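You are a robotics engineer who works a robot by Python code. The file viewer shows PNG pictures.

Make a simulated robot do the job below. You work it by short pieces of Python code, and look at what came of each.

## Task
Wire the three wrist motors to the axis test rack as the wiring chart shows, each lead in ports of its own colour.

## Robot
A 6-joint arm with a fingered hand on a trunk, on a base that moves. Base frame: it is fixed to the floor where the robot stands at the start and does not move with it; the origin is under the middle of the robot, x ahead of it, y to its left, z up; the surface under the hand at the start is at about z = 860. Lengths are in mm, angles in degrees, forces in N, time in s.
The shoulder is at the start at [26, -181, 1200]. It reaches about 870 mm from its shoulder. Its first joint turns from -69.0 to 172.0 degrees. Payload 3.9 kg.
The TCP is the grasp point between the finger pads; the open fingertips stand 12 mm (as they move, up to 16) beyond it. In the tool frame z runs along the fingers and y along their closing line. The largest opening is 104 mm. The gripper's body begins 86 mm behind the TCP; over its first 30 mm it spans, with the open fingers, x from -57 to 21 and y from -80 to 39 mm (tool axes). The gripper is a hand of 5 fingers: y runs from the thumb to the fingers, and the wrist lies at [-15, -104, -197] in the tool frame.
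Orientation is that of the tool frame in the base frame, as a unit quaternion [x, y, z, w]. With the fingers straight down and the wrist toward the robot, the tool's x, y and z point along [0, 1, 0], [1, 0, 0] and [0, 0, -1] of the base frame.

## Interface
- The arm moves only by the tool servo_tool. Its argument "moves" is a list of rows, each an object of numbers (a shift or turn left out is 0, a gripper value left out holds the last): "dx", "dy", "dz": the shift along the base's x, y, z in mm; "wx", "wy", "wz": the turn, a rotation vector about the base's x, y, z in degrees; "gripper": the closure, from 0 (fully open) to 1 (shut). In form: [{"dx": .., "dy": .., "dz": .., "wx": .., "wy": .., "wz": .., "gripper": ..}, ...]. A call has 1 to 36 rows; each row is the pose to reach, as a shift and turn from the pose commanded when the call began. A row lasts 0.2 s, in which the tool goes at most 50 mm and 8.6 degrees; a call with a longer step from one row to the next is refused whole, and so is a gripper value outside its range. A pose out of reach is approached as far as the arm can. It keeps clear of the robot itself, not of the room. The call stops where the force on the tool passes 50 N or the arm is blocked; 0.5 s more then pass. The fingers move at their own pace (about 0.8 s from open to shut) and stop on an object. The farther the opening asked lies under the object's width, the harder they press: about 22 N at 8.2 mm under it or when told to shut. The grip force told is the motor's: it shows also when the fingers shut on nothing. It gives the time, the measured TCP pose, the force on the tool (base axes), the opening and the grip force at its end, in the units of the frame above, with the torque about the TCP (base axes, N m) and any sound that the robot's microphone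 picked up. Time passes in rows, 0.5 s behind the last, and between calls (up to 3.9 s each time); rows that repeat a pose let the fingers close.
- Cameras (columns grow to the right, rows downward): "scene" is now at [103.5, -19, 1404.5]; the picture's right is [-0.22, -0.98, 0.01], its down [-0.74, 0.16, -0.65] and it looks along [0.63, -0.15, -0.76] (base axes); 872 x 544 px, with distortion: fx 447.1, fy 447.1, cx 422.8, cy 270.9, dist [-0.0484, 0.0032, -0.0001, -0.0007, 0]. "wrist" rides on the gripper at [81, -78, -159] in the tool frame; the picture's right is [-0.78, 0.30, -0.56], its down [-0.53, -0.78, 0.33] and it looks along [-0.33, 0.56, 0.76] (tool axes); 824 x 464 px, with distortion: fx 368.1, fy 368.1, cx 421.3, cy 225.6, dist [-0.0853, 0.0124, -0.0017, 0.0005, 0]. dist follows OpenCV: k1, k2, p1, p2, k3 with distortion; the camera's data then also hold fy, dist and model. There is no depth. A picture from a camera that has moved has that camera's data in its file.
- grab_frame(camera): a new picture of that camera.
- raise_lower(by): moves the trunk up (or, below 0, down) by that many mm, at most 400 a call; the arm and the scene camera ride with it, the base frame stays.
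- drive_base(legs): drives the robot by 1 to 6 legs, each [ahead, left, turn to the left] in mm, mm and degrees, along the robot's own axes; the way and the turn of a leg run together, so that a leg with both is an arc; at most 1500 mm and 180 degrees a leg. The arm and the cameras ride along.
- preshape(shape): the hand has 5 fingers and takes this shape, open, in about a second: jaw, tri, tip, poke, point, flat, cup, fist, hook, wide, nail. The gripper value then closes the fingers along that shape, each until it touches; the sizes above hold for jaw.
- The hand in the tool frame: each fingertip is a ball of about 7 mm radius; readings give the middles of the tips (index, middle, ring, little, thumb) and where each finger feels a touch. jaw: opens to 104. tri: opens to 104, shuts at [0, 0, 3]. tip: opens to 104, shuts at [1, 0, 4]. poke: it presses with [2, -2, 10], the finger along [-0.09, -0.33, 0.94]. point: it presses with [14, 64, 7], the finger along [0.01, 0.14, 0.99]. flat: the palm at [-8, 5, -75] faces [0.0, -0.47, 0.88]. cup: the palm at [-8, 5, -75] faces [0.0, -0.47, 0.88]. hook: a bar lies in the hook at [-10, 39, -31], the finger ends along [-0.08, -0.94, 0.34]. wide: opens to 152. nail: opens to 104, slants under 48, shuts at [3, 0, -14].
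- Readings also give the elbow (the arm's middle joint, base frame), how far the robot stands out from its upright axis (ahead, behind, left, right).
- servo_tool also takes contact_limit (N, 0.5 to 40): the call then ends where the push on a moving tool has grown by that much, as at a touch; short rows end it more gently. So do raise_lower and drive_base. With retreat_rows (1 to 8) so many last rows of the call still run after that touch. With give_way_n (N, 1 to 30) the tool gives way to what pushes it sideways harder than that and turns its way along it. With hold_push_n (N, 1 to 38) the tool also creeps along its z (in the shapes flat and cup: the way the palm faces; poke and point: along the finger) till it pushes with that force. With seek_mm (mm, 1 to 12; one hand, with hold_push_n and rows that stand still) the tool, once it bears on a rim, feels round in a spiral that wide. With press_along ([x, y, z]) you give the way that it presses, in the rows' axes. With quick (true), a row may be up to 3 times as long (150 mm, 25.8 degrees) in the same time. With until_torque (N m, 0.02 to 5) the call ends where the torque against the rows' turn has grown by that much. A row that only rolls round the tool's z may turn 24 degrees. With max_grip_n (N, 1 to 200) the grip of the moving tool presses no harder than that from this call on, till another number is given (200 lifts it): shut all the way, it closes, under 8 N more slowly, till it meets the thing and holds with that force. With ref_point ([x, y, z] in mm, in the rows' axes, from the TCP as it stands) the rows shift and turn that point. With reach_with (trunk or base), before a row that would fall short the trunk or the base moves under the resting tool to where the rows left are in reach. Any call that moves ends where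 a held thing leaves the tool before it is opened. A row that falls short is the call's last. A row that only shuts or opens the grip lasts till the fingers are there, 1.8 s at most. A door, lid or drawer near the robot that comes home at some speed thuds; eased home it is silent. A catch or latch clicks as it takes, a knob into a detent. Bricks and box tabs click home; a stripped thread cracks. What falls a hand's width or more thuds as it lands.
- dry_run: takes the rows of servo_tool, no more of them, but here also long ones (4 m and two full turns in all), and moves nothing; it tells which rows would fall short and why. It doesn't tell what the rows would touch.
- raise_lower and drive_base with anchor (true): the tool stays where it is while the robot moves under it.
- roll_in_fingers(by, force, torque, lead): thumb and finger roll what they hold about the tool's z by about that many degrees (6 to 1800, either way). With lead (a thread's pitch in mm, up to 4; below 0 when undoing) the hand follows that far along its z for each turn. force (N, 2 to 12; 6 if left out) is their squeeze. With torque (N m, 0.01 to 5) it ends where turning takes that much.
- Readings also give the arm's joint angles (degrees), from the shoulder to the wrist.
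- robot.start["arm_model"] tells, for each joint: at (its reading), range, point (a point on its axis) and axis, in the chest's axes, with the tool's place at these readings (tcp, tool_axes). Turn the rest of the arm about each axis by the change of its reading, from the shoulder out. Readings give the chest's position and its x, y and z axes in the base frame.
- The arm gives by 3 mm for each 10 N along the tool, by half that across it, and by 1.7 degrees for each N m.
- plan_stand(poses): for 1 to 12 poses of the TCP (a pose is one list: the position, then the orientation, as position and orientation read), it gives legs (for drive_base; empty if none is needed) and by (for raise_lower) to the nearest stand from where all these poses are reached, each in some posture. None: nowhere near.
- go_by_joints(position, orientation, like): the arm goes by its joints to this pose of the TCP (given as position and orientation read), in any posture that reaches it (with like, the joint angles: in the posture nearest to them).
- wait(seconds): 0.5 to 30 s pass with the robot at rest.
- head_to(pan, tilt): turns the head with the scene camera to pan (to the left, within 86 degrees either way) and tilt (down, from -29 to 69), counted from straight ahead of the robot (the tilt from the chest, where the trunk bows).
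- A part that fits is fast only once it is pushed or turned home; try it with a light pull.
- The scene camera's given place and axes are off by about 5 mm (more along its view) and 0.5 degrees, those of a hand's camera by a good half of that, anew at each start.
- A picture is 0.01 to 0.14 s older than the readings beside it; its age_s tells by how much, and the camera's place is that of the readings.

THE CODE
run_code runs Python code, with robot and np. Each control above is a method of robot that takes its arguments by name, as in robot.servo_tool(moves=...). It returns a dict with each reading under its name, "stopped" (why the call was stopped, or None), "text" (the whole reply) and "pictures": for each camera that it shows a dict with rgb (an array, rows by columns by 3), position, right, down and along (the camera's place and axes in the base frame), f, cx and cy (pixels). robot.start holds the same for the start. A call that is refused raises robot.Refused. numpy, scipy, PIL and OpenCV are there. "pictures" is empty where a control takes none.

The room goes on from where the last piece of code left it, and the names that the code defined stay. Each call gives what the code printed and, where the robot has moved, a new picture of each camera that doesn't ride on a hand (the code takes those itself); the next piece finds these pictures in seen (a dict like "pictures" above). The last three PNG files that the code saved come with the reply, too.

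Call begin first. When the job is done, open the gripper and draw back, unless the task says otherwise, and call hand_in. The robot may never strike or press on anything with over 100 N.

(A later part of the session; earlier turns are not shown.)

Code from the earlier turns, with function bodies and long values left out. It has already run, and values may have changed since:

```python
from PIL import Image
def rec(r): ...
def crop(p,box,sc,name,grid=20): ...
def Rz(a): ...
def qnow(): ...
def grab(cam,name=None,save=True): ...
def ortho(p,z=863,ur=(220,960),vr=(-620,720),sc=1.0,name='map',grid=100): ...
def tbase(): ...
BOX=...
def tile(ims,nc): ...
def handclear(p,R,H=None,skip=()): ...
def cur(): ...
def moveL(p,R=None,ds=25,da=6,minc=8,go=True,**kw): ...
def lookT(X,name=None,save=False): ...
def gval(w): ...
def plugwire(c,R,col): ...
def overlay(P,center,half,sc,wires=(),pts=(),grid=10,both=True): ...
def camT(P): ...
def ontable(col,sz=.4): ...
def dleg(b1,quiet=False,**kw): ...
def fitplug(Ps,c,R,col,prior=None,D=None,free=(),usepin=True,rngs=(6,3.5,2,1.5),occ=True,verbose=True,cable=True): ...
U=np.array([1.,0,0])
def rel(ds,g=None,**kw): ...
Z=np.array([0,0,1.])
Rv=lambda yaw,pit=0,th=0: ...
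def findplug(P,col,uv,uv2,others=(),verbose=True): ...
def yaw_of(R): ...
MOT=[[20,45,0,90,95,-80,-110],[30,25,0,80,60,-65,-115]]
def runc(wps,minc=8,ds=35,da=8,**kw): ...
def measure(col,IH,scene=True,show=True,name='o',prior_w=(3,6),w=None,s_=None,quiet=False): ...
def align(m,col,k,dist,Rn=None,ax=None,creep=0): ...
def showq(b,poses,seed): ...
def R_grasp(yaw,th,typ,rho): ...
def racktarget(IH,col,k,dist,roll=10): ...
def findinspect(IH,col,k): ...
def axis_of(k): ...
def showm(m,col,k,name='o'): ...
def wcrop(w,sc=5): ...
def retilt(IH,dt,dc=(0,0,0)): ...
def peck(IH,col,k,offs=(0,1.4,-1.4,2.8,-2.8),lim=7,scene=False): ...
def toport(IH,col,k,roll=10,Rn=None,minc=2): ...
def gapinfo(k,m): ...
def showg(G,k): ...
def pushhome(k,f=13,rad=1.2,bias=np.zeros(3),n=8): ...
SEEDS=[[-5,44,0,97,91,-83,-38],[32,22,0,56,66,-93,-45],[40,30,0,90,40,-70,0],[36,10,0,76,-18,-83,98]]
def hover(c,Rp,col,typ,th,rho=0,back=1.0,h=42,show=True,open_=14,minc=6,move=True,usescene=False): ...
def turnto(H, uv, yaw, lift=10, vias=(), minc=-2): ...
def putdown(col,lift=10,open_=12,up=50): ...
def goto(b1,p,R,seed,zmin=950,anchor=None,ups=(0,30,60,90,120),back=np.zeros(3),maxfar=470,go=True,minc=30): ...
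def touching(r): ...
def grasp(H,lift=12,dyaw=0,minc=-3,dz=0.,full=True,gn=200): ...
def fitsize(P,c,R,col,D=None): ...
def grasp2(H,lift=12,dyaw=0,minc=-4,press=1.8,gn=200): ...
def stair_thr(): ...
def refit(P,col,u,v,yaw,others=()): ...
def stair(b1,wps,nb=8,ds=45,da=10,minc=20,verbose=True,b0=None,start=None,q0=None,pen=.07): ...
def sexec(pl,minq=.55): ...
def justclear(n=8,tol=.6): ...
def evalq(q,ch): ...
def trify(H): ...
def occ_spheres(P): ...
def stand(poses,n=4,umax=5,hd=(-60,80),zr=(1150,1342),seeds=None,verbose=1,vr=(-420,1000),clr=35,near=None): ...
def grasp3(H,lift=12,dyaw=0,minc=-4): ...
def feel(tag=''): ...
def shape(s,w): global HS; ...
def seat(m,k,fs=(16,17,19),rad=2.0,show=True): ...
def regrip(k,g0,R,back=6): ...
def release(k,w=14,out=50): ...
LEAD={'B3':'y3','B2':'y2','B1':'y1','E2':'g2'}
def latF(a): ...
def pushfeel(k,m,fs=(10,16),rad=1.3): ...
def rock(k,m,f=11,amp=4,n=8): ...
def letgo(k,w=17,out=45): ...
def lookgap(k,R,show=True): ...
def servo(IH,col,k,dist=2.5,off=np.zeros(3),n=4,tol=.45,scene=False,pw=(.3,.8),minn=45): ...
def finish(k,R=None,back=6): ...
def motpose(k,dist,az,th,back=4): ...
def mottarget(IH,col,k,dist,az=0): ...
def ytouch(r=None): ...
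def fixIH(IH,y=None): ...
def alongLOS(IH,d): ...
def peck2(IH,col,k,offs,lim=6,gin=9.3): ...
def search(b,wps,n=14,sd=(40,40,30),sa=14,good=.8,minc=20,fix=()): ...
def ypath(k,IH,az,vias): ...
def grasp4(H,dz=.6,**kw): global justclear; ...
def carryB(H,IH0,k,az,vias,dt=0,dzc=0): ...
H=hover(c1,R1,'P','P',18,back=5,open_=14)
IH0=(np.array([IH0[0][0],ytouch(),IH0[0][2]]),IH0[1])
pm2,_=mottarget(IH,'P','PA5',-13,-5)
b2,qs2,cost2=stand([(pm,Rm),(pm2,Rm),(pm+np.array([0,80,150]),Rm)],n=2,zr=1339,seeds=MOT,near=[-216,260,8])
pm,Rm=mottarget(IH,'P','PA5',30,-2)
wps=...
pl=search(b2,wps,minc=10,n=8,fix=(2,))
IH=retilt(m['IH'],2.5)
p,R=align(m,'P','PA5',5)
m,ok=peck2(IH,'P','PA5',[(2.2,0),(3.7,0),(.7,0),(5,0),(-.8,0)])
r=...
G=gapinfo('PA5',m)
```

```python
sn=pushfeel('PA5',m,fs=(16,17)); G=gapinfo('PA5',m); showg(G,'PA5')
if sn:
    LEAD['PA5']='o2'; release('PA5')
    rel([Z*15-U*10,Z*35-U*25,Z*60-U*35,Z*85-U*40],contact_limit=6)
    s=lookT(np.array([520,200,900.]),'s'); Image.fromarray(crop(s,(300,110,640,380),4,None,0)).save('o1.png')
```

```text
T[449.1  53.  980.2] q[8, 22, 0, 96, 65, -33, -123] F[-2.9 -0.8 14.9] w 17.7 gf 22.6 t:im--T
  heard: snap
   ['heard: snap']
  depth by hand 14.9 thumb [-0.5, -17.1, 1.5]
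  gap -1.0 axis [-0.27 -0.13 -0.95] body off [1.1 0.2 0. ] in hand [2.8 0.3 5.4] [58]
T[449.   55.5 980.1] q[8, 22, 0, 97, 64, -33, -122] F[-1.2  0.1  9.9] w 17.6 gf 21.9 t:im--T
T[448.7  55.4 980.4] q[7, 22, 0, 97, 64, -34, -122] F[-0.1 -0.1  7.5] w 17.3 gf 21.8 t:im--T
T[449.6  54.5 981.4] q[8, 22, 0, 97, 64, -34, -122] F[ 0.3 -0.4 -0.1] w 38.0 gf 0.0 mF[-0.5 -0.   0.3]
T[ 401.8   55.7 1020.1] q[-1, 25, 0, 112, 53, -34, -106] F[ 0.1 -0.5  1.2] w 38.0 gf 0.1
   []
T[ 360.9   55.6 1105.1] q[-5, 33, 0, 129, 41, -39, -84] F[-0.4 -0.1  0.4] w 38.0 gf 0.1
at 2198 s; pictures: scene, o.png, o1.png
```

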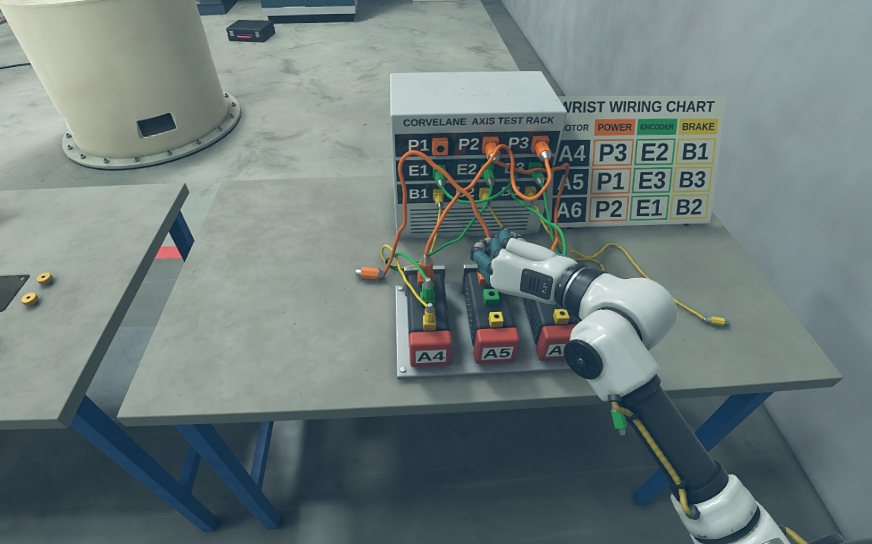

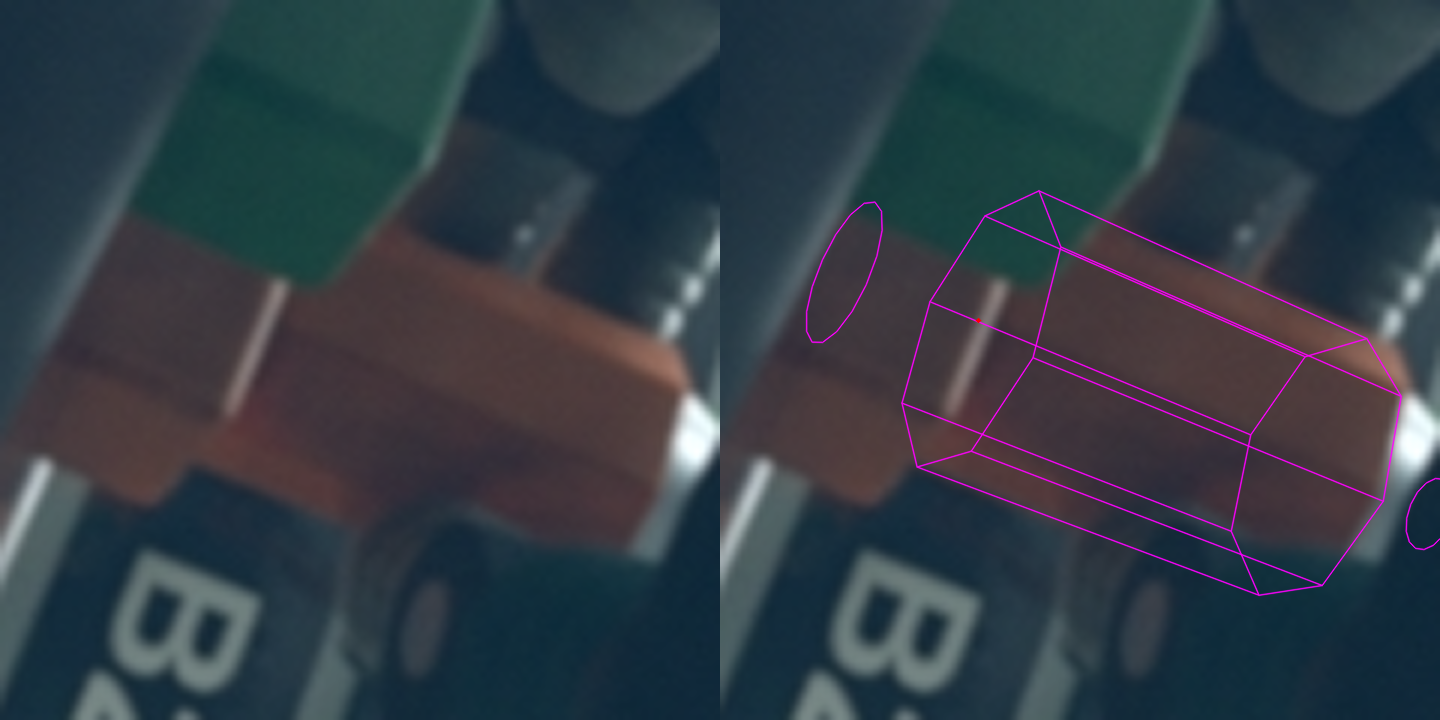

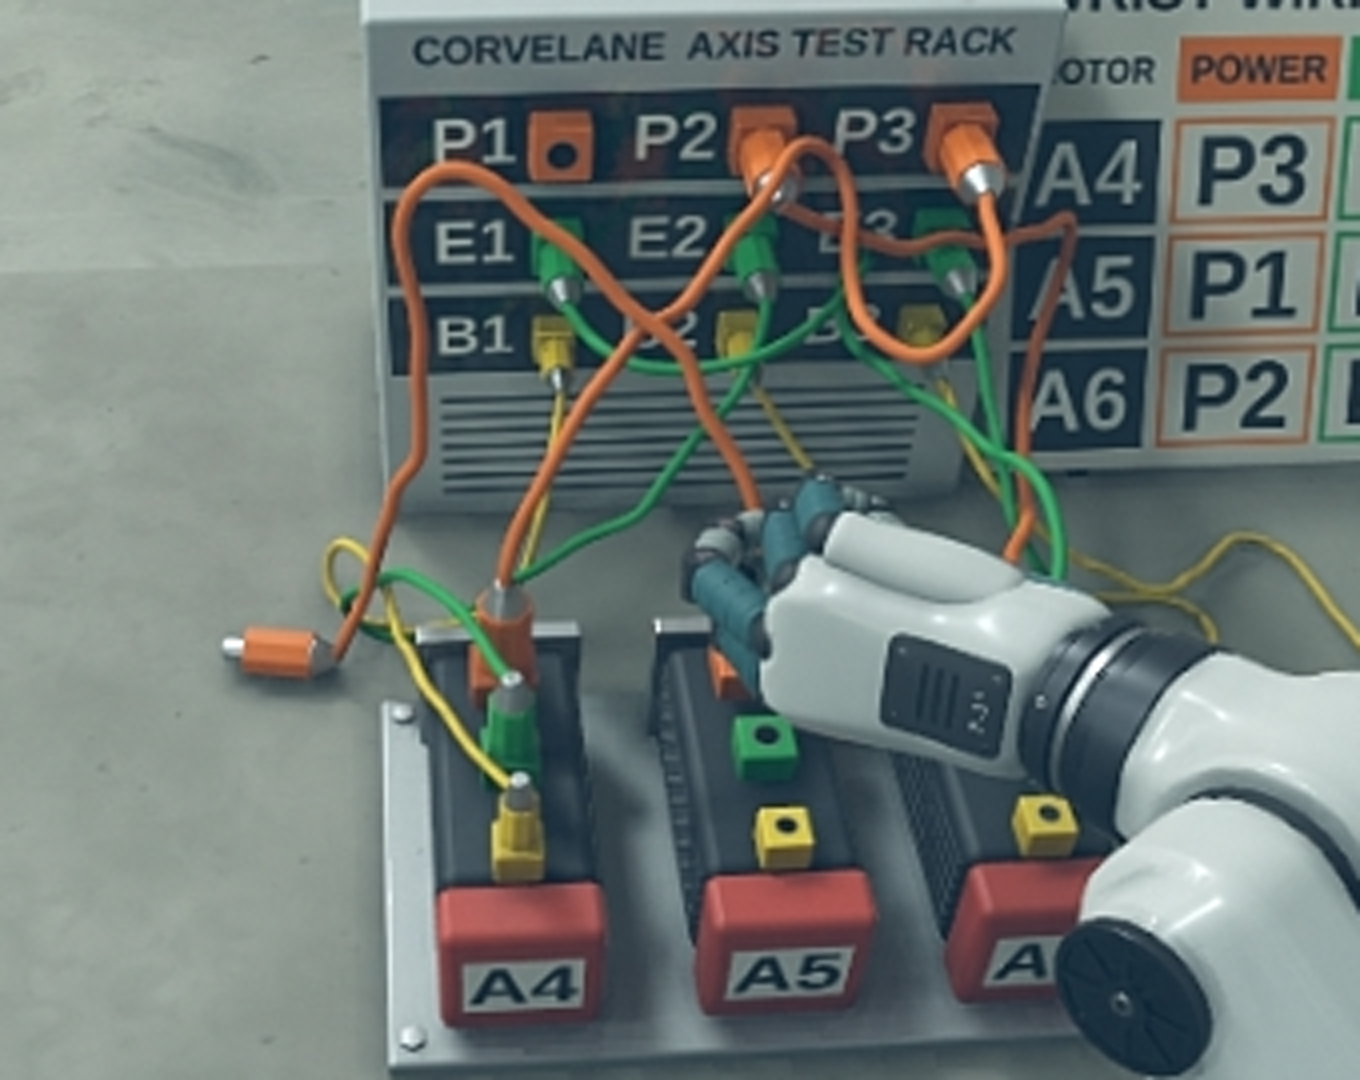

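```python
c1,R1=refit(s,'P',535,293,90)
ortho(s,868,(440,700),(180,400),3.5,'map',grid=50)
soft=('table','EA4cord','BA4cord','PA4cord')
for yaw,th in ((90,18),(75,18),(60,18),(75,10),(45,18)):
    Rg=R_grasp(yaw,th,'P',0); pg=np.r_[c1[:2],876]
    print(yaw,th,handclear(pg,Rg,skip=soft),handclear(pg,Rg,skip=('table',)))
    b,qs,cost=stand([(pg,Rg),(pg+Z*80,Rg)],n=2,zr=1339,near=[-100,600,5])
```

```text
fit P [539.2 292.9 872.3] axis [0.02 1.   0.  ] yaw 88.9 n [1] mad 0.01 sd [ 3.59 15.    0.4   0.7  19.64]
90 18 (17.1, 'PA4plug', 40) (-37.5, 'EA4cord', 40)
  cost 28.8 base [-108.  509.   -0. 1339.]
       [40, 5, 0, 51, 24, -56, -3] m 28 cl -43 sc 201 sv 0.25 det -1.0
       [39, 6, 0, 66, 22, -69, 2] m 29 cl 10 sc 203 sv 0.34 det -1.3
75 18 (18.6, 'A4fl', 32) (-18.7, 'EA4cord', 40)
  cost 26.8 base [ -57.  466.   29. 1339.]
       [-7, 35, 0, 98, 14, -55, 61] m 46 cl -32 sc 193 sv 0.40 det -0.7
       [-10, 47, 0, 110, 20, -62, 70] m 34 cl 13 sc 226 sv 0.25 det -0.5
60 18 (15.8, 'A4fl', 31) (2.8, 'EA4cord', 40)
  cost 11.7 base [ -46.  565.   17. 1339.]
       [2, 28, 0, 91, 8, -57, 60] m 45 cl -6 sc 168 sv 0.44 det -0.9
       [2, 36, 0, 103, 14, -69, 63] m 41 cl 22 sc 198 sv 0.34 det -0.7
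75 10 (33.9, 'A4fl', 32) (-0.5, 'EA4cord', 40)
  cost 11.5 base [ -47.  564.    6. 1339.]
       [19, 13, 0, 81, 8, -62, 23] m 31 cl -10 sc 140 sv 0.46 det -1.2
       [21, 16, 0, 92, 11, -75, 24] m 36 cl 26 sc 156 sv 0.46 det -1.2
45 18 (14.4, 'A4fl', 27) (14.4, 'A4fl', 27)
  cost 0.9 base [ -81.  582.    3. 1339.]
       [26, 6, 0, 67, -12, -56, 57] m 25 cl 17 sc 144 sv 0.38 det -1.2
       [27, 7, 0, 79, -10, -70, 53] m 27 cl 37 sc 156 sv 0.45 det -1.3
at 2198 s; pictures: map.png
```

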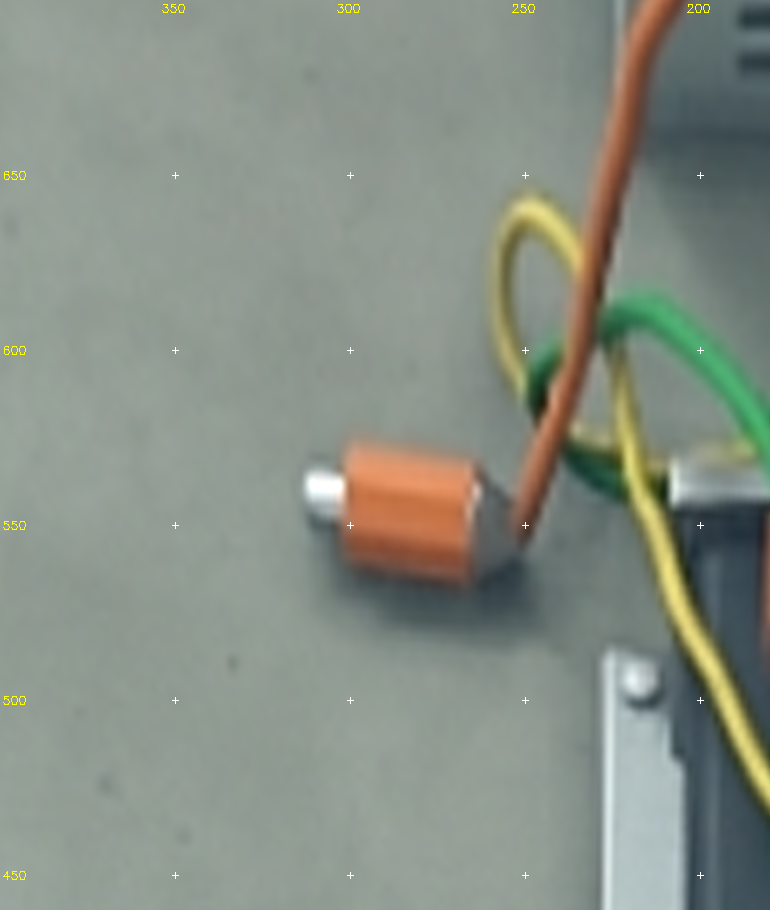

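```python
c1,R1=refit(s,'P',549,283,82)
Rg=R_grasp(yaw_of(R1),-15,'P',0); pg=np.r_[c1[:2],875]
print(handclear(pg,Rg,skip=soft),handclear(pg,Rg,skip=('table',)))
Rg2=R_grasp(70,18,'P',0); pg2=np.array([540,420,876.])
b,qs,cost=stand([(pg,Rg),(pg+Z*70,Rg),(pg2,Rg),(pg2,Rg2),(pg2+Z*70,Rg2)],n=3,zr=1339,near=[-100,650,5])
wps=[(np.array([380,150,1150.]),Rv(160,0,18-55)),(np.array([440,340,1110.]),Rv(100,0,-5)),(pg+np.array([0,60,110]),Rg)]
pl=search(b,wps,minc=30,n=8)
```

```text
fit P [549.1 280.8 872.3] axis [ 0.19  0.98 -0.01] yaw 79.2 n [50] mad 0.12 sd [0.45 0.26 0.4  0.76 1.11]
(56.9, 'plate', 7) (42.1, 'EA4cord', 33)
  cost 0.0 base [ -95.  669.    9. 1339.]
       [33, 19, 0, 52, -5, -52, 11] m 42 cl 33 sc 215 sv 0.28 det -1.0
       [33, 22, 0, 65, -2, -65, 9] m 45 cl 50 sc 224 sv 0.34 det -1.2
       [30, 5, 0, 61, -22, -60, 20] m 25 cl 105 sc 158 sv 0.34 det -1.3
       [23, 16, 0, 72, 13, -55, 31] m 37 cl 92 sc 165 sv 0.39 det -1.1
       [24, 18, 0, 83, 14, -67, 34] m 41 cl 114 sc 176 sv 0.45 det -1.2
  search 8 tries 3 s [[380.0, 150.0, 1150.0], [440.0, 340.0, 1110.0], [549.0, 341.0, 985.0]]
  stair quality 1.00 hand 86 [('a', 4), ('b', [-168.0, 332.0, 11.0]), ('a', 3), ('b', [-144.0, 444.0, 10.0]), ('a', 3), ('b', [-119.0, 556.0, 10.0]), ('a', 1), ('b', [-107.0, 613.0, 10.0]), ('a', 1), ('b', [-95.0, 669.0, 9.0]), ('a', 4)] qend [ 34.  16.   0.  74.  -8. -75.  10.]
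at 2198 s; pictures: none, as the robot has not moved
```

```python
shape('tip',37); sexec(pl)
H=hover(c1,R1,'P','P',-15,back=-2,open_=14); w0=grab('wrist','w')
```

```text
T[ 360.9   55.4 1104.7] q[-5, 33, 0, 129, 41, -39, -84] F[ 0.6 -0.7  0.4] w 32.0 gf 0.1 mF[ 0.2 -0.2 -0.1]
T[ 377.6  128.9 1138.5] q[26, -2, 0, 123, 14, -95, -69] F[0.4 0.4 0.8] w 33.0 gf 0.1
T[ 398.2  206.1 1138.3] q[31, 1, 0, 118, 10, -102, -45] F[0.1 0.4 0.4] w 33.0 gf 0.0
T[ 422.3  285.5 1122. ] q[32, 4, 0, 114, 3, -104, -20] F[0.5 0.1 0.2] w 33.0 gf 0.1
T[ 430.6  314.8 1115.2] q[26, 24, 0, 118, 22, -102, -2] F[-0.4  0.4 -0.3] w 33.0 gf 0.1
T[ 440.5  339.2 1108.9] q[26, 30, 0, 116, 25, -101, 8] F[-0.3  0.5  0.5] w 33.0 gf 0.1
T[548.5 341.  983.5] q[34, 15, 0, 75, -9, -76, 10] F[ 0.6 -0.5  0.6] w 33.0 gf 0.1
check ok True {'m': 39.39, 'cl': 40.59, 'sc': 206.36, 'sv': 0.33} hand (46.8, 'table', 0) jump 4 qend [ 32.  20.   0.  62.  -4. -61.  10.]
T[550.2 283.5 916.7] q[32, 20, 0, 62, -4, -62, 10] F[-1.3 -0.   0.6] w 33.0 gf 0.0 mF[ 0.4 -0.  -0.6]
  fit P [551.3 282.  872.3] axis [ 0.22  0.97 -0.1 ] yaw 77.5 n [164] mad 0.38 sd [0.04 0.08 0.04 0.25 0.18]
  cam-cmd [ 1.5 -0.1 -2.4] shift [2.2 1.3 0. ]
at 2225 s; pictures: scene, o.png, w.png
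```

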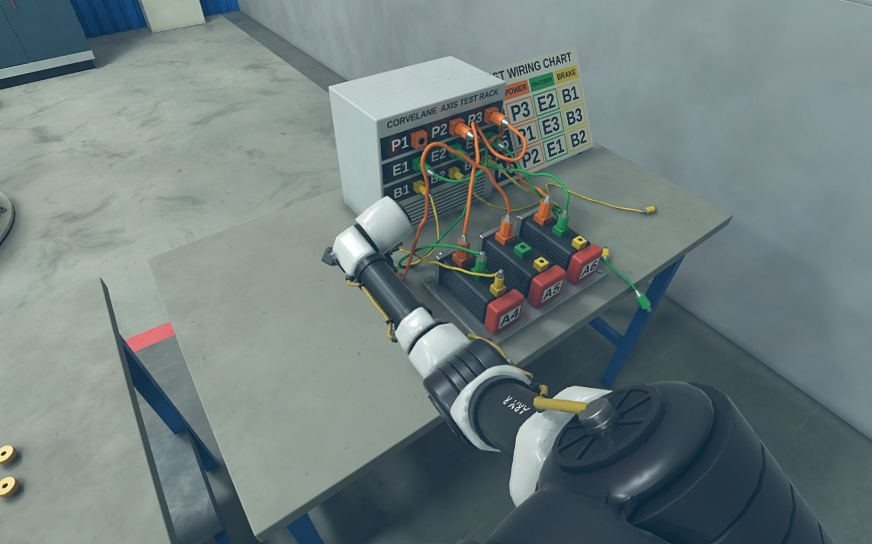

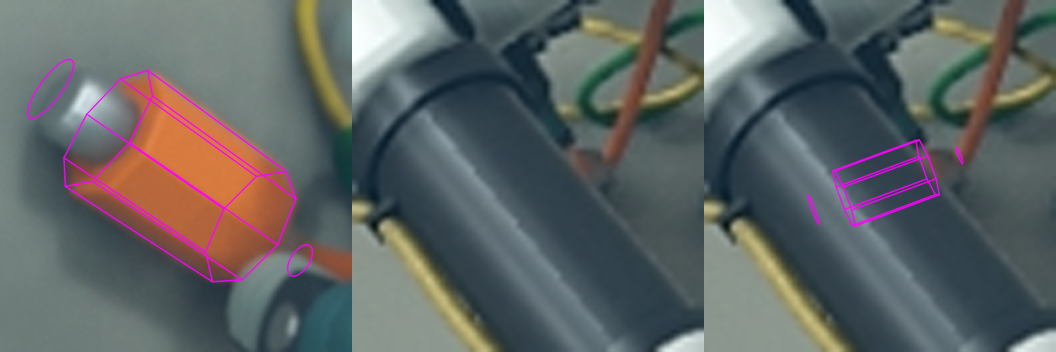

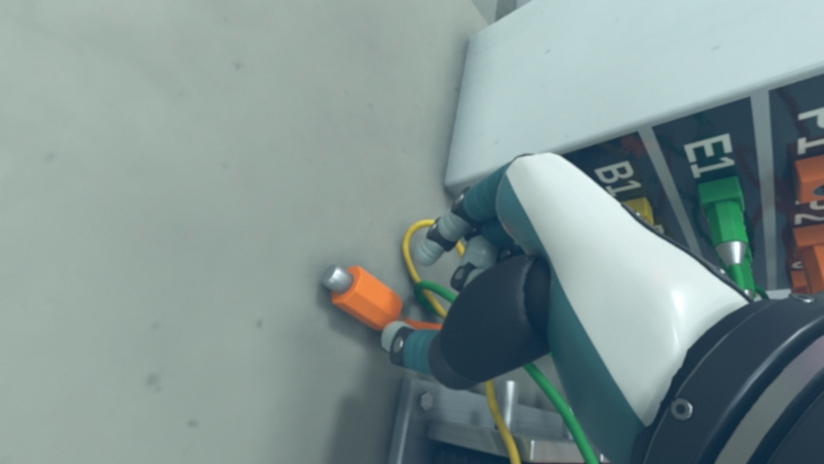

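```python
IH0=grasp3(H,lift=8); print(H['held'],H['ok'])
if H['held']:
    turnto(H,(545,430),72,lift=8,minc=0)
    putdown('P',lift=8,open_=12,up=55)
w0=grab('wrist','w'); s=lookT(np.array([540,400,880.]),'s')
```

```text
check ok True {'m': 41.19, 'cl': 39.52, 'sc': 211.38, 'sv': 0.29} hand (8.4, 'table', 0) jump 3 qend [ 33.  18.   0.  53.  -8. -54.  14.]
T[552.1 284.7 877.9] q[33, 18, 0, 54, -8, -54, 14] F[-0.2  0.1 -0.4] w 33.0 gf 0.0
T[551.2 286.9 872. ] q[33, 18, 0, 52, -8, -53, 14] F[ 0.7 -0.   0.1] w 34.9 gf 0.0
  STOPPED: stopped in row 7: the force on the tool changed by as much as was asked; the commanded pos t:----T
    [None, None, None, None, [3.9, -29.7, 12.1]]
T[551.  286.1 874.5] q[33, 18, 0, 53, -8, -54, 14] F[0.  0.  0.1] w 34.8 gf 0.0
T[552.9 286.8 876.1] q[33, 18, 0, 53, -8, -54, 14] F[ 0.2  0.3 -0.5] w 16.8 gf 22.2 t:i---T mF[ 0.  -0.1  0.1]
T[551.4 286.1 881.8] q[32, 18, 0, 55, -8, -55, 14] F[-0.6 -0.7 -0.7] w 16.8 gf 22.6 t:i---T mF[-0.3 -0.2  0.2]
  IH [-2.2 -0.3  3.2] touch widths [24.4 24.5 24.2 24.8] [[-0.5, 12.2, 4.5], None, None, None, [-0.4, -12.6, 3.6]]
True True
check ok True {'m': 21.29, 'cl': 65.68, 'sc': 163.56, 'sv': 0.3} hand (11.0, 'table', 0) jump 4 qend [ 33.   2.   0.  56. -29. -63.  29.]
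T[546.2 434.6 884.6] q[32, 2, 0, 58, -28, -63, 28] F[-0.4  0.1 -0.6] w 16.8 gf 21.5 t:i---T
T[546.9 432.9 876.2] q[32, 2, 0, 57, -29, -62, 29] F[-0.1 -0.8 -0.1] w 16.8 gf 22.2 t:i---T
T[546.6 433.3 876.1] q[32, 2, 0, 57, -29, -62, 29] F[ 0.2  0.4 -0.2] w 33.9 gf 0.1 mF[-0.2 -0.2 -0.2]
T[546.9 433.5 931.2] q[33, 2, 0, 66, -27, -71, 24] F[0.4 0.2 0.3] w 33.9 gf 0.2
at 2241 s; pictures: scene, w.png
```

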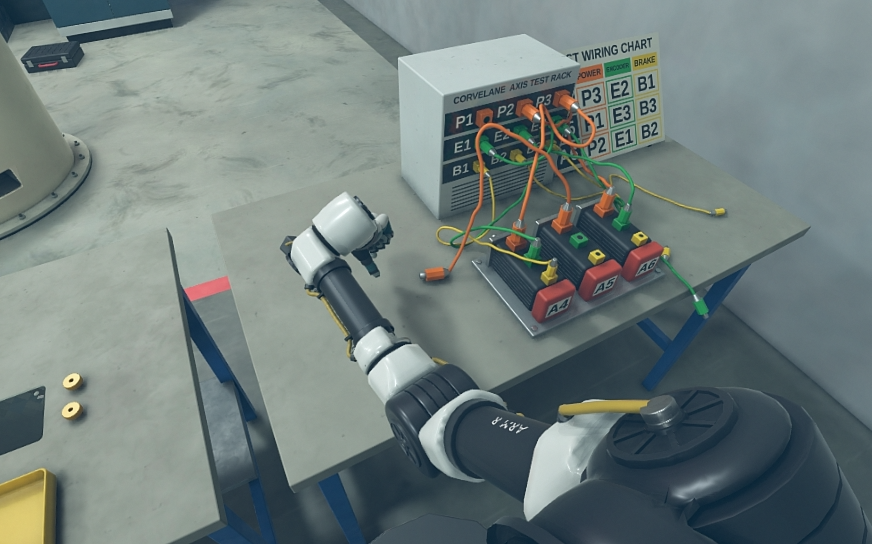

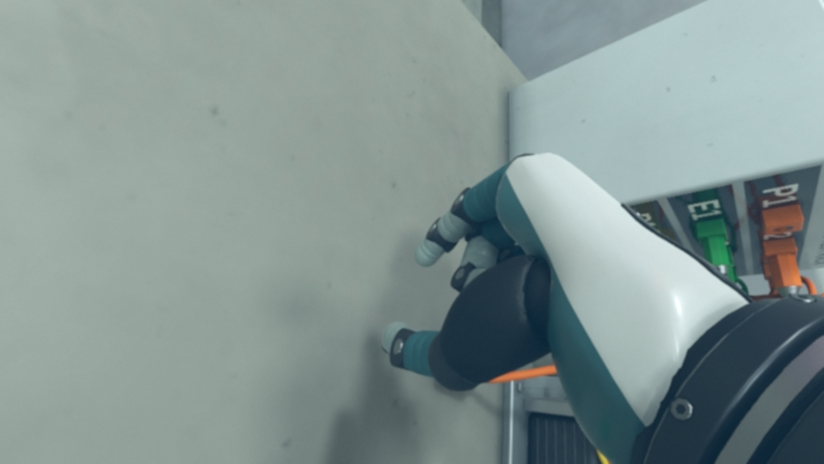

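```python
c1,R1=findplug(s,'P',(435,274),(421,276))
Image.fromarray(tile(overlay(s,c1,40,8,plugwire(c1,R1,'P'),grid=0),2)).save('o.png')
for dy,th in ((0,18),(-12,18),(-12,12)):
    Rg=R_grasp(yaw_of(R1)+dy,th,'P',0); pg=np.r_[c1[:2],876]
    print(dy,th,handclear(pg,Rg,skip=soft),handclear(pg,Rg,skip=('table',)))
    b,qs,cost=stand([(pg,Rg),(pg+Z*80,Rg)],n=2,zr=1339,near=tbase(),seeds=[qnow(),SEEDS[0]])
```

```text
fit P [512.9 317.8 872.3] axis [ 0.29  0.96 -0.02] yaw 73.0 n [54] mad 0.12 sd [0.38 0.36 0.4  1.08 1.31]
0 18 (27.1, 'A4fl', 31) (8.9, 'EA4cord', 40)
  cost 12.9 base [ -55.  662.    8. 1339.]
       [10, 30, 0, 83, 29, -54, 28] m 52 cl -4 sc 196 sv 0.37 det -0.9
       [10, 37, 0, 95, 33, -64, 34] m 49 cl 27 sc 220 sv 0.37 det -0.8
-12 18 (27.4, 'A4fl', 27) (21.8, 'EA4cord', 32)
  cost 2.8 base [ -83.  613.    2. 1339.]
       [21, 11, 0, 75, 5, -56, 36] m 30 cl 15 sc 143 sv 0.43 det -1.2
       [23, 13, 0, 87, 7, -70, 37] m 34 cl 38 sc 157 sv 0.47 det -1.2
-12 12 (34.2, 'A4fl', 27) (26.3, 'EA4cord', 32)
  cost 0.1 base [ -64.  675.   13. 1339.]
       [6, 33, 0, 85, 15, -56, 49] m 55 cl 29 sc 204 sv 0.40 det -0.9
       [5, 41, 0, 97, 21, -67, 53] m 47 cl 51 sc 230 sv 0.33 det -0.7
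at 2241 s; pictures: o.png
```

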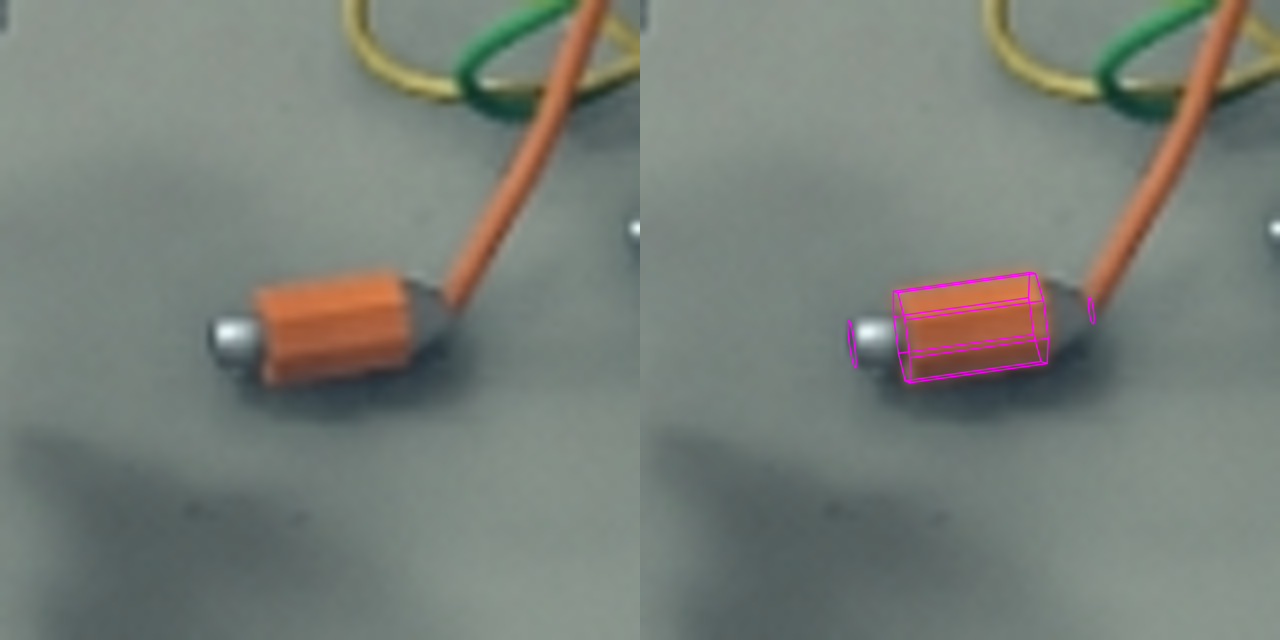

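```python
Rg=R_grasp(yaw_of(R1)-12,15,'P',0); pg=np.r_[c1[:2],876]
showq(tbase(),[(pg+Z*50,Rg),(pg,Rg)],qnow()); showq([-70,680,10,1339],[(pg+Z*50,Rg),(pg,Rg)],qnow())
shape('tri',37)
runc([(np.array([520,380,950.]),Rg)]); dleg([-70,680,10],quiet=True,anchor=True)
H=hover(c1,Rz(-12)@R1,'P','P',15,back=4.5,open_=14,minc=0); 
w0=camT(grab('wrist','w')); c3,R3,_=fitplug([w0],H['c'],R1,'P',ontable('P',.03),cable=False)
Image.fromarray(tile(overlay(w0,c3,70,4,plugwire(c3,R3,'P'),grid=0),2)).save('o.png')
```

```text
True [ 17.  29.   0.  83.  17. -62.  42.] {'m': 52.28, 'cl': 28.95, 'sc': 206.16, 'sv': 0.41, 'det': -1.02}
   True [ 17.  26.   0.  75.  15. -54.  40.] {'m': 49.24, 'cl': 20.74, 'sc': 195.57, 'sv': 0.38, 'det': -1.01}
   True [ 10.  33.   0.  89.  20. -62.  46.] {'m': 52.89, 'cl': 28.96, 'sc': 210.27, 'sv': 0.4, 'det': -0.91}
   True [ 11.  30.   0.  81.  17. -55.  43.] {'m': 52.18, 'cl': 20.73, 'sc': 197.03, 'sv': 0.39, 'det': -0.96}
T[547.  433.3 930.9] q[33, 2, 0, 66, -27, -71, 24] F[0.3 0.6 0. ] w 35.9 gf 0.0 mF[-0.1  0.2  0.2]
check ok True {'m': 25.86, 'cl': 95.62, 'sc': 162.52, 'sv': 0.41} hand (62.9, 'table', 0) jump 9 qend [ 20.  20.   0.  88.   7. -70.  43.]
T[521.2 379.8 950.8] q[20, 20, 0, 89, 6, -71, 43] F[0.9 0.9 0. ] w 36.2 gf 0.1
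check ok True {'m': 46.17, 'cl': 37.43, 'sc': 173.34, 'sv': 0.42} hand (15.4, 'EA4cord', 27) jump 3 qend [  8.  31.   0.  92.  16. -63.  47.]
T[497.3 329.1 919.4] q[7, 31, 0, 94, 16, -64, 48] F[ 0.6  0.1 -0.5] w 36.2 gf 0.0 mF[ 0.3 -0.5  0.3]
  fit P [513.1 315.9 872.3] axis [ 0.31  0.95 -0.09] yaw 72.1 n [144] mad 0.45 sd [0.05 0.09 0.04 0.5  0.28]
  cam-cmd [-2.2 -0.5  1.8] shift [ 0.3 -1.9  0. ]
  fit P [513.2 315.8 872.3] axis [ 0.31  0.95 -0.08] yaw 72.1 n [144] mad 0.43 sd [0.05 0.09 0.04 0.49 0.28]
at 2249 s; pictures: scene, w.png, o.png
```

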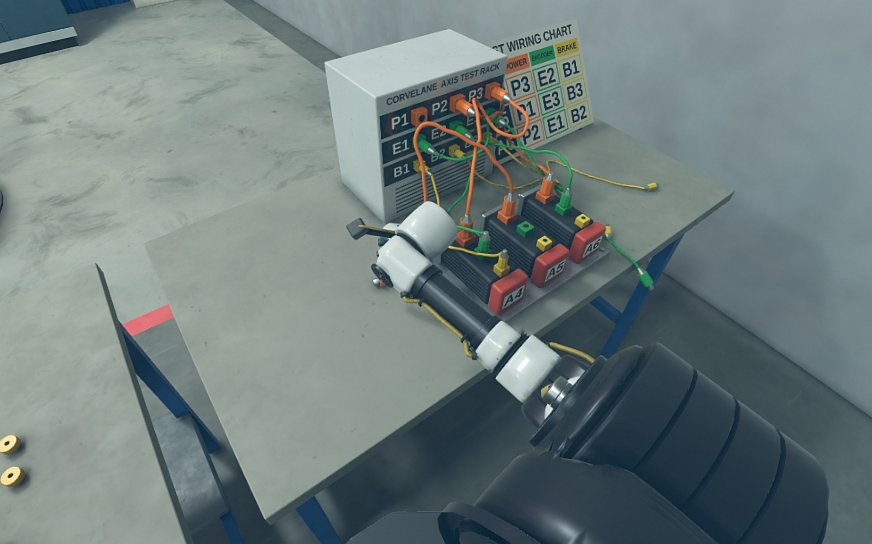

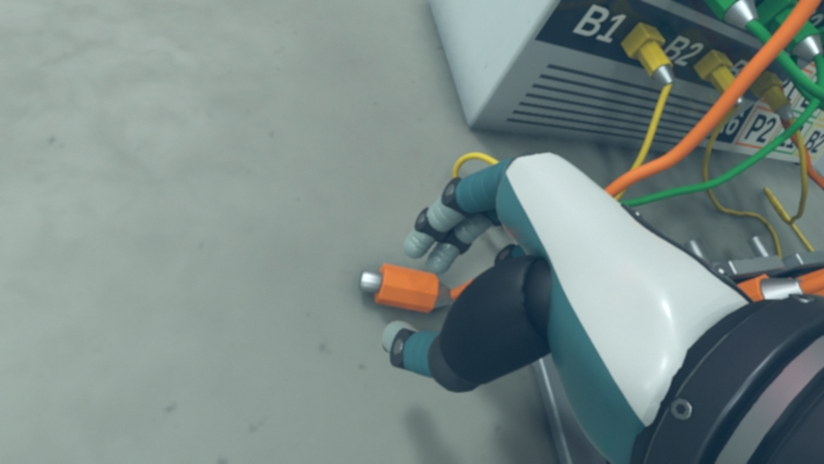

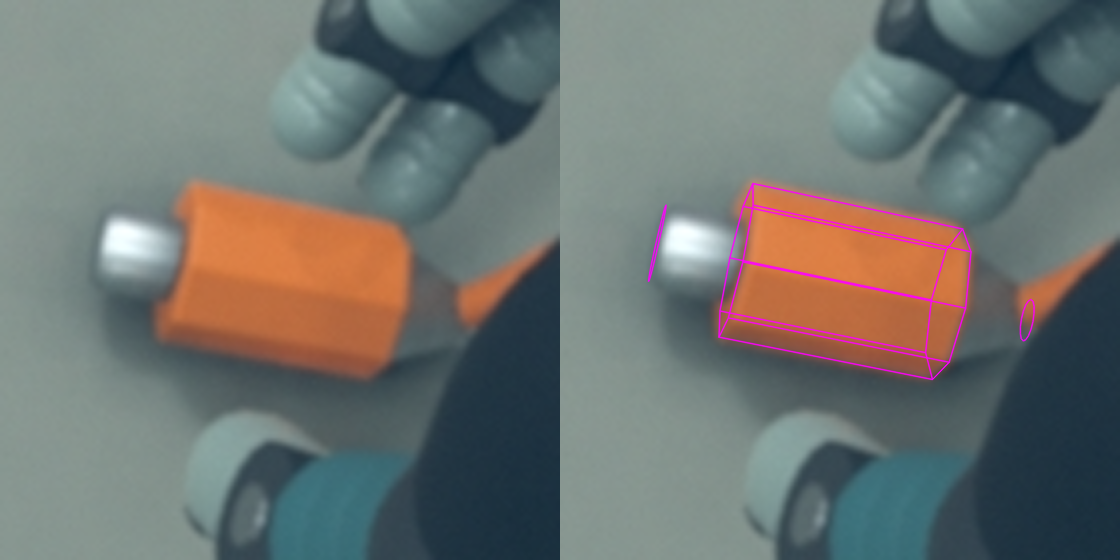

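```python
H['c']=c3; H['R']=R3; H['back']=4
IH0=grasp3(H,dyaw=-11); print(H['ok'])
IH0=(np.array([IH0[0][0],ytouch(),IH0[0][2]]),IH0[1])
m=measure('P',alongLOS(IH0,1),scene=False,prior_w=(.3,30)); IH=m['IH']
b=np.array([-5,578,0,1339.]); pr,Rr=racktarget(IH,'P','P1',40,4)
print(np.hypot(295,652-578),handclear(*racktarget(IH,'P','P1',-13,4),skip=('rackports',)))
```

```text
check ok True {'m': 51.94, 'cl': 15.31, 'sc': 196.12, 'sv': 0.4} hand (5.3, 'EA4cord', 31) jump 5 qend [ 12.  29.   0.  81.  17. -56.  43.]
T[513.  312.  881.9] q[11, 30, 0, 82, 17, -56, 43] F[-0.7 -0.1  0. ] w 36.2 gf 0.1
T[512.3 311.6 873.8] q[11, 29, 0, 81, 16, -55, 43] F[0.1 0.  1.2] w 37.4 gf 0.0 t:-m---
    [None, [-13.2, 22.6, 10.2], None, None, None]
  clear at 875.5 (touch 874.5)
T[513.  311.6 875.6] q[11, 29, 0, 81, 16, -55, 43] F[-0.3  0.4 -0.4] w 22.2 gf 22.1 t:im--T mF[-0.1 -0.2  0.3]
T[512.5 311.5 887.9] q[11, 30, 0, 83, 17, -57, 44] F[-0.1 -0.1 -0.7] w 15.3 gf 21.7 t:im--T mF[ 0.3 -0.5 -0.2]
  IH [ 4.  -0.3  3.9] touch widths [23.1 22.7 23.2 23.9] [[9.1, 8.0, 3.8], [-10.6, 10.3, 2.9], None, None, [0.6, -15.9, 2.9]]
True
  pnp holes 0 edges 42 [0.3 1.  0.4] sd [0.63 0.63 0.84]
  in hand c [ 5.7 -4.2 -3.5] tilt 11.5 skew -5.2 | tip [522.5 346.3 894.1] axis [0.4  0.91 0.06] | true-cmd [-1.3  0.3 -0.6] [88]
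304.13977050034083 (27.9, 'rack', 0)
at 2259 s; pictures: scene, o.png
```

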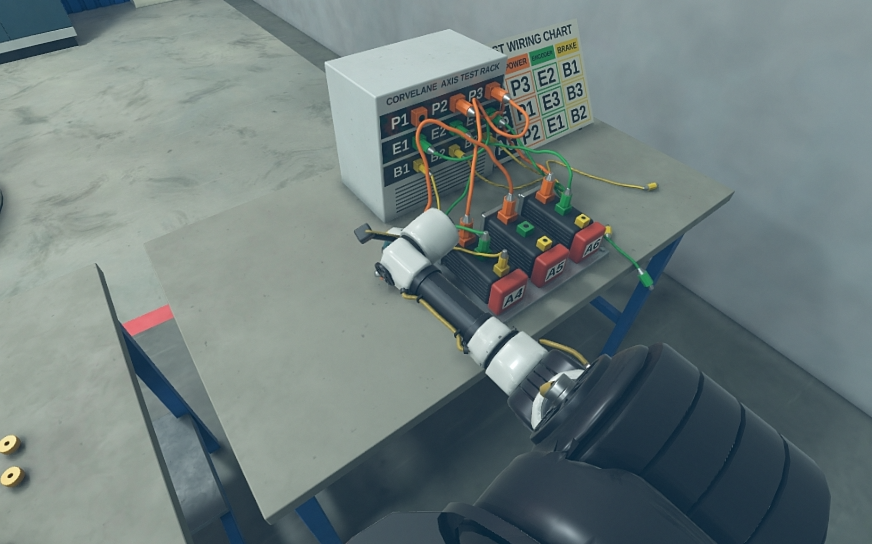

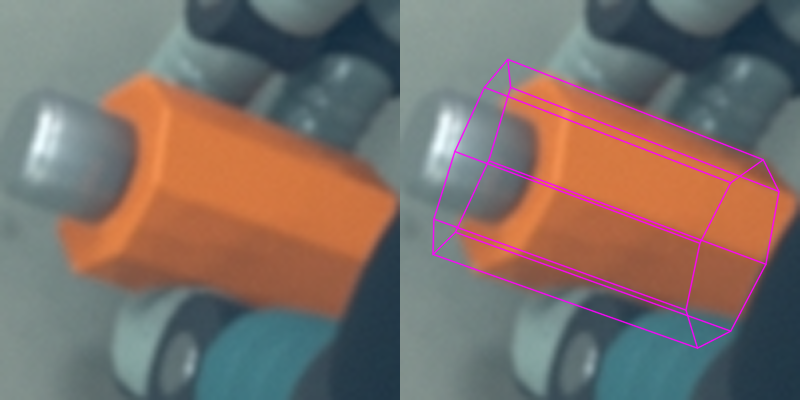

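```python
p0,R0=cur()
r=runc([(np.array([500,420,888.]),R0),(np.array([470,520,886.]),R0)],minc=0,ds=25,contact_limit=4)
r=rel([-Z*z for z in np.linspace(2,11,6)],contact_limit=2.)
rec(robot.wait(seconds=3))
rel([Z*0]*3,g=gval(23.4+14)); rel([Z*5,Z*15,Z*30,Z*60])
s=lookT(np.array([500,400,880.]),'s')
```

```text
check ok True {'m': 3.06, 'cl': 37.71, 'sc': 38.94, 'sv': 0.43} hand (12.7, 'table', 45) jump 4 qend [  8.  -2.   0.  95. -16. -66.  45.]
T[469.4 519.9 885.9] q[8, -2, 0, 96, -16, -67, 45] F[ 0.  -0.3 -1. ] w 15.0 gf 21.6 t:im--T
T[470.3 520.  875.3] q[8, -2, 0, 94, -16, -65, 46] F[-0.6  0.2  1. ] w 15.1 gf 22.1 t:im--T
T[469.9 519.8 874.9] q[8, -2, 0, 94, -16, -65, 46] F[0.4 0.6 0.5] w 35.2 gf 0.0 mF[-0.  -0.2  0.2]
T[469.  520.2 935.4] q[10, -3, 0, 103, -16, -76, 42] F[-0.2  0.4 -1.3] w 35.2 gf 0.0
at 2276 s; pictures: scene
```

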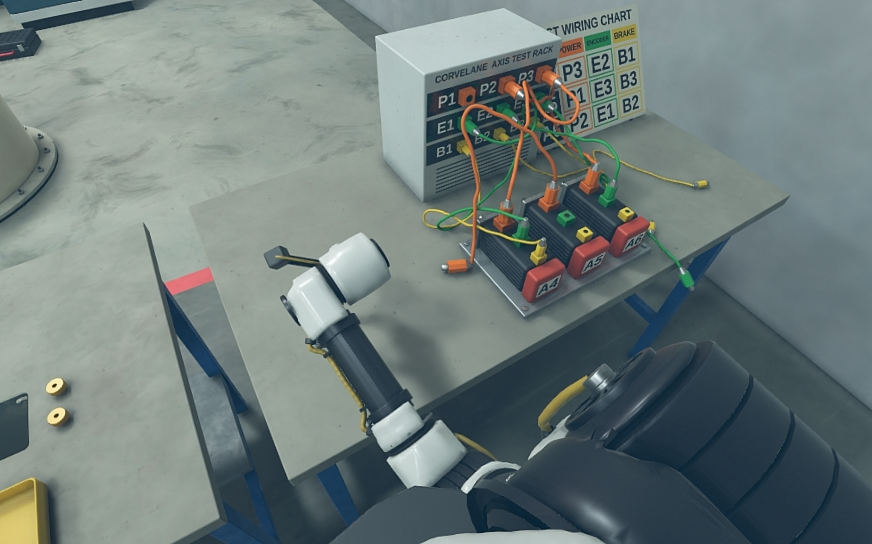

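```python
c1,R1=findplug(s,'P',(457,266),(444,267))
Image.fromarray(tile(overlay(s,c1+Z*30,60,6,plugwire(c1,R1,'P'),grid=0),2)).save('o.png')
for dy,th in ((0,5),(-10,5),(0,0),(10,3),(-10,10)):
    Rg=R_grasp(yaw_of(R1)+dy,th,'P',0); pg=np.r_[c1[:2],875]
    print(dy,th,handclear(pg,Rg,skip=soft),handclear(pg,Rg,skip=('table',)))
    b,qs,cost=stand([(pg,Rg),(pg+Z*80,Rg)],n=2,zr=1339,near=tbase(),seeds=[qnow(),SEEDS[0]])
```

```text
fit P [459.6 269.  872.3] axis [ 0.41  0.91 -0.02] yaw 65.8 n [61] mad 0.16 sd [0.35 0.4  0.4  1.41 1.4 ]
0 5 (-4.1, 'A4body', 28) (-14.0, 'BA4cord', 32)
  cost 3.1 base [-128.  639.   -5. 1339.]
       [32, 8, 0, 61, 0, -56, 19] m 30 cl -10 sc 177 sv 0.35 det -1.2
       [33, 9, 0, 73, 2, -70, 18] m 32 cl 27 sc 187 sv 0.41 det -1.3
-10 5 (-2.5, 'A4body', 28) (-11.4, 'BA4cord', 32)
  cost 0.5 base [-146.  590.   12. 1339.]
       [18, 20, 0, 75, -3, -64, 48] m 42 cl 1 sc 169 sv 0.42 det -1.2
       [19, 24, 0, 87, 1, -77, 46] m 38 cl 33 sc 187 sv 0.42 det -1.1
0 0 (0.8, 'A4body', 28) (-6.7, 'BA4cord', 32)
  cost 0.5 base [ -62.  672.   10. 1339.]
       [2, 34, 0, 90, 11, -61, 39] m 54 cl 0 sc 201 sv 0.40 det -0.9
       [1, 43, 0, 101, 19, -72, 44] m 43 cl 34 sc 230 sv 0.29 det -0.7
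10 3 (-1.9, 'A4body', 28) (-10.3, 'EA4cord', 33)
  cost 5.1 base [ -65.  598.   13. 1339.]
       [-3, 33, 0, 98, 14, -61, 37] m 46 cl -17 sc 187 sv 0.39 det -0.8
       [-4, 44, 0, 109, 21, -70, 44] m 35 cl 25 sc 222 sv 0.26 det -0.5
-10 10 (-6.6, 'A4body', 28) (-12.6, 'BA4cord', 32)
  cost 2.9 base [-144.  635.    6. 1339.]
       [23, 20, 0, 69, 3, -58, 41] m 43 cl -8 sc 183 sv 0.39 det -1.1
       [24, 23, 0, 81, 6, -71, 40] m 44 cl 26 sc 198 sv 0.42 det -1.2
at 2276 s; pictures: o.png
```

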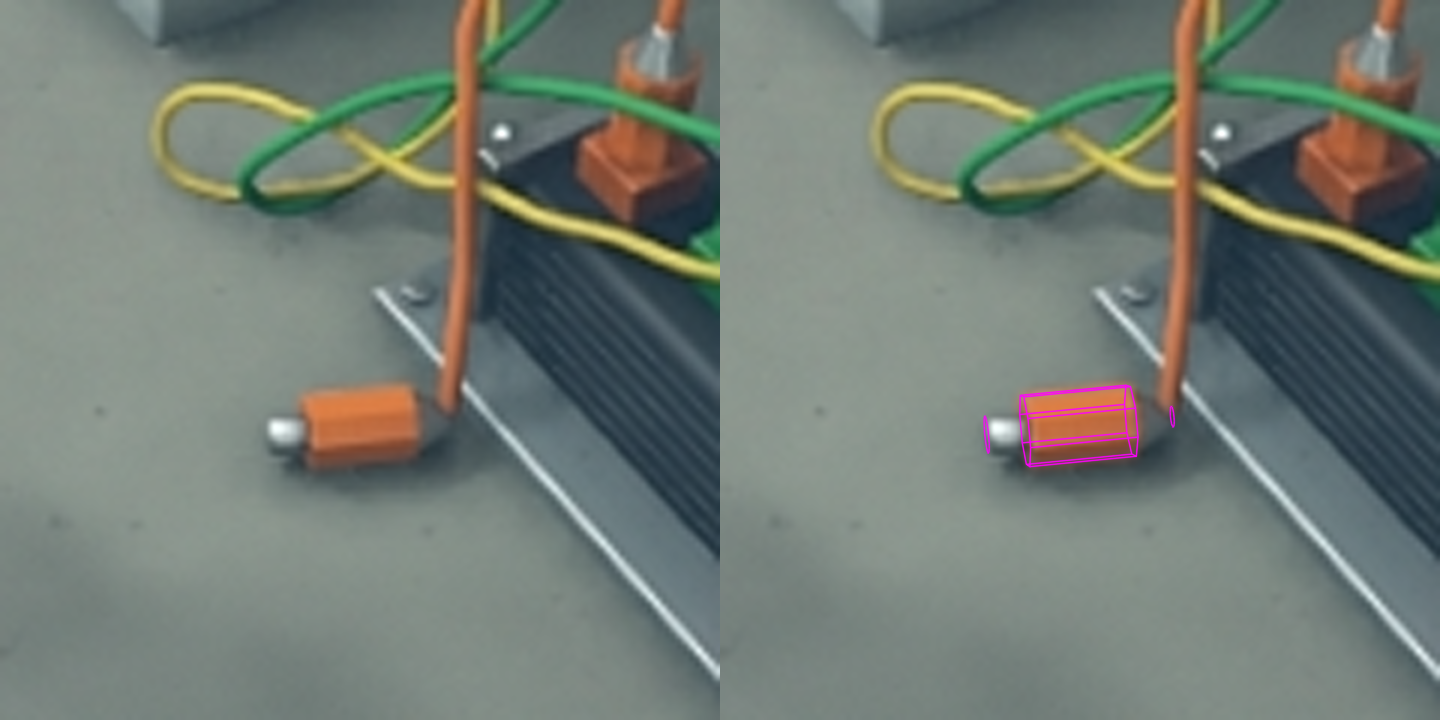

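```python
Rg=R_grasp(yaw_of(R1),-20,'P',0); pg=np.r_[c1[:2],875]
print(handclear(pg,Rg,skip=soft),handclear(pg,Rg,skip=('table',)))
Rg2=R_grasp(105,4,'P',0); pg2=np.array([552,328,875.]); print(handclear(pg2,Rg2,skip=soft),handclear(pg2,Rg2,skip=('table',)))
b,qs,cost=stand([(pg,Rg),(pg+Z*50,Rg),(pg2,Rz(40)@Rg),(pg2,Rg2),(pg2+Z*70,Rg2)],n=2,zr=1339,near=tbase(),seeds=[qnow(),SEEDS[0]])
shape('tip',37)
pl=search(b,[(np.array([470,420,960.]),Rv(66,0,0)),(pg+np.array([10,50,75]),Rg)],minc=15,n=6); sexec(pl,minq=.3)
H=hover(c1,R1,'P','P',-20,back=-2,open_=14); w0=grab('wrist','w')
```

```text
(18.7, 'plate', 45) (10.3, 'EA4cord', 31)
(70.7, 'A4fl', 40) (17.4, 'EA4cord', 40)
  cost 10.1 base [-135.  537.   14. 1339.]
       [23, 8, 0, 68, -30, -71, 34] m 26 cl 43 sc 137 sv 0.38 det -1.4
       [24, 8, 0, 76, -28, -79, 29] m 27 cl 48 sc 145 sv 0.42 det -1.4
       [34, 8, 0, 55, -8, -50, -8] m 31 cl 60 sc 182 sv 0.31 det -1.0
       [38, 16, 0, 52, 25, -56, -14] m 39 cl -0 sc 223 sv 0.24 det -1.0
       [37, 19, 0, 65, 25, -67, -9] m 42 cl 34 sc 228 sv 0.32 det -1.2
T[469.1 520.4 935.1] q[10, -3, 0, 103, -16, -75, 42] F[-0.1 -0.2  0. ] w 32.6 gf 0.0 mF[-0.2  0.  -0.1]
  search 1 tries 0 s [[470.0, 420.0, 960.0], [470.0, 319.0, 950.0]]
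  stair quality 0.81 hand 40 [('a', 4), ('b', [-135.0, 537.0, 14.0]), ('a', 2)] qend [ 29.   2.   0.  75. -34. -82.  28.]
T[469.9 386.2 957.5] q[15, 13, 0, 99, -12, -86, 29] F[-0.8 -0.2 -0.5] w 33.5 gf 0.0
T[468.8 318.  949.8] q[28, 2, 0, 76, -34, -83, 28] F[ 0.3 -0.6  0.4] w 33.5 gf 0.1
check ok True {'m': 21.45, 'cl': 48.95, 'sc': 141.8, 'sv': 0.41} hand (-2.6, 'EA4cord', 28) jump 2 qend [ 24.   8.   0.  76. -29. -79.  30.]
Traceback (most recent call last):
  File "code330", line 7, in <module>
    H=hover(c1,R1,'P','P',-20,back=-2,open_=14); w0=grab('wrist','w')
  File "code144", line 4, in hover
    if move: moveL(gp+d-R@GP,R,g=gval(DIM[col]['W']+open_),settle=2,minc=minc)
             ~~~~~^^^^^^^^^^^^^^^^^^^^^^^^^^^^^^^^^^^^^^^^^^^^^^^^^^^^^^^^^^^^
  File "code22", line 51, in moveL
    assert ok and w['cl']>5 and hc[0]>minc and j<25,'path check failed'
           ^^^^^^^^^^^^^^^^^^^^^^^^^^^^^^^^^^^^^^^^
AssertionError: path check failed
at 2285 s; pictures: scene
```

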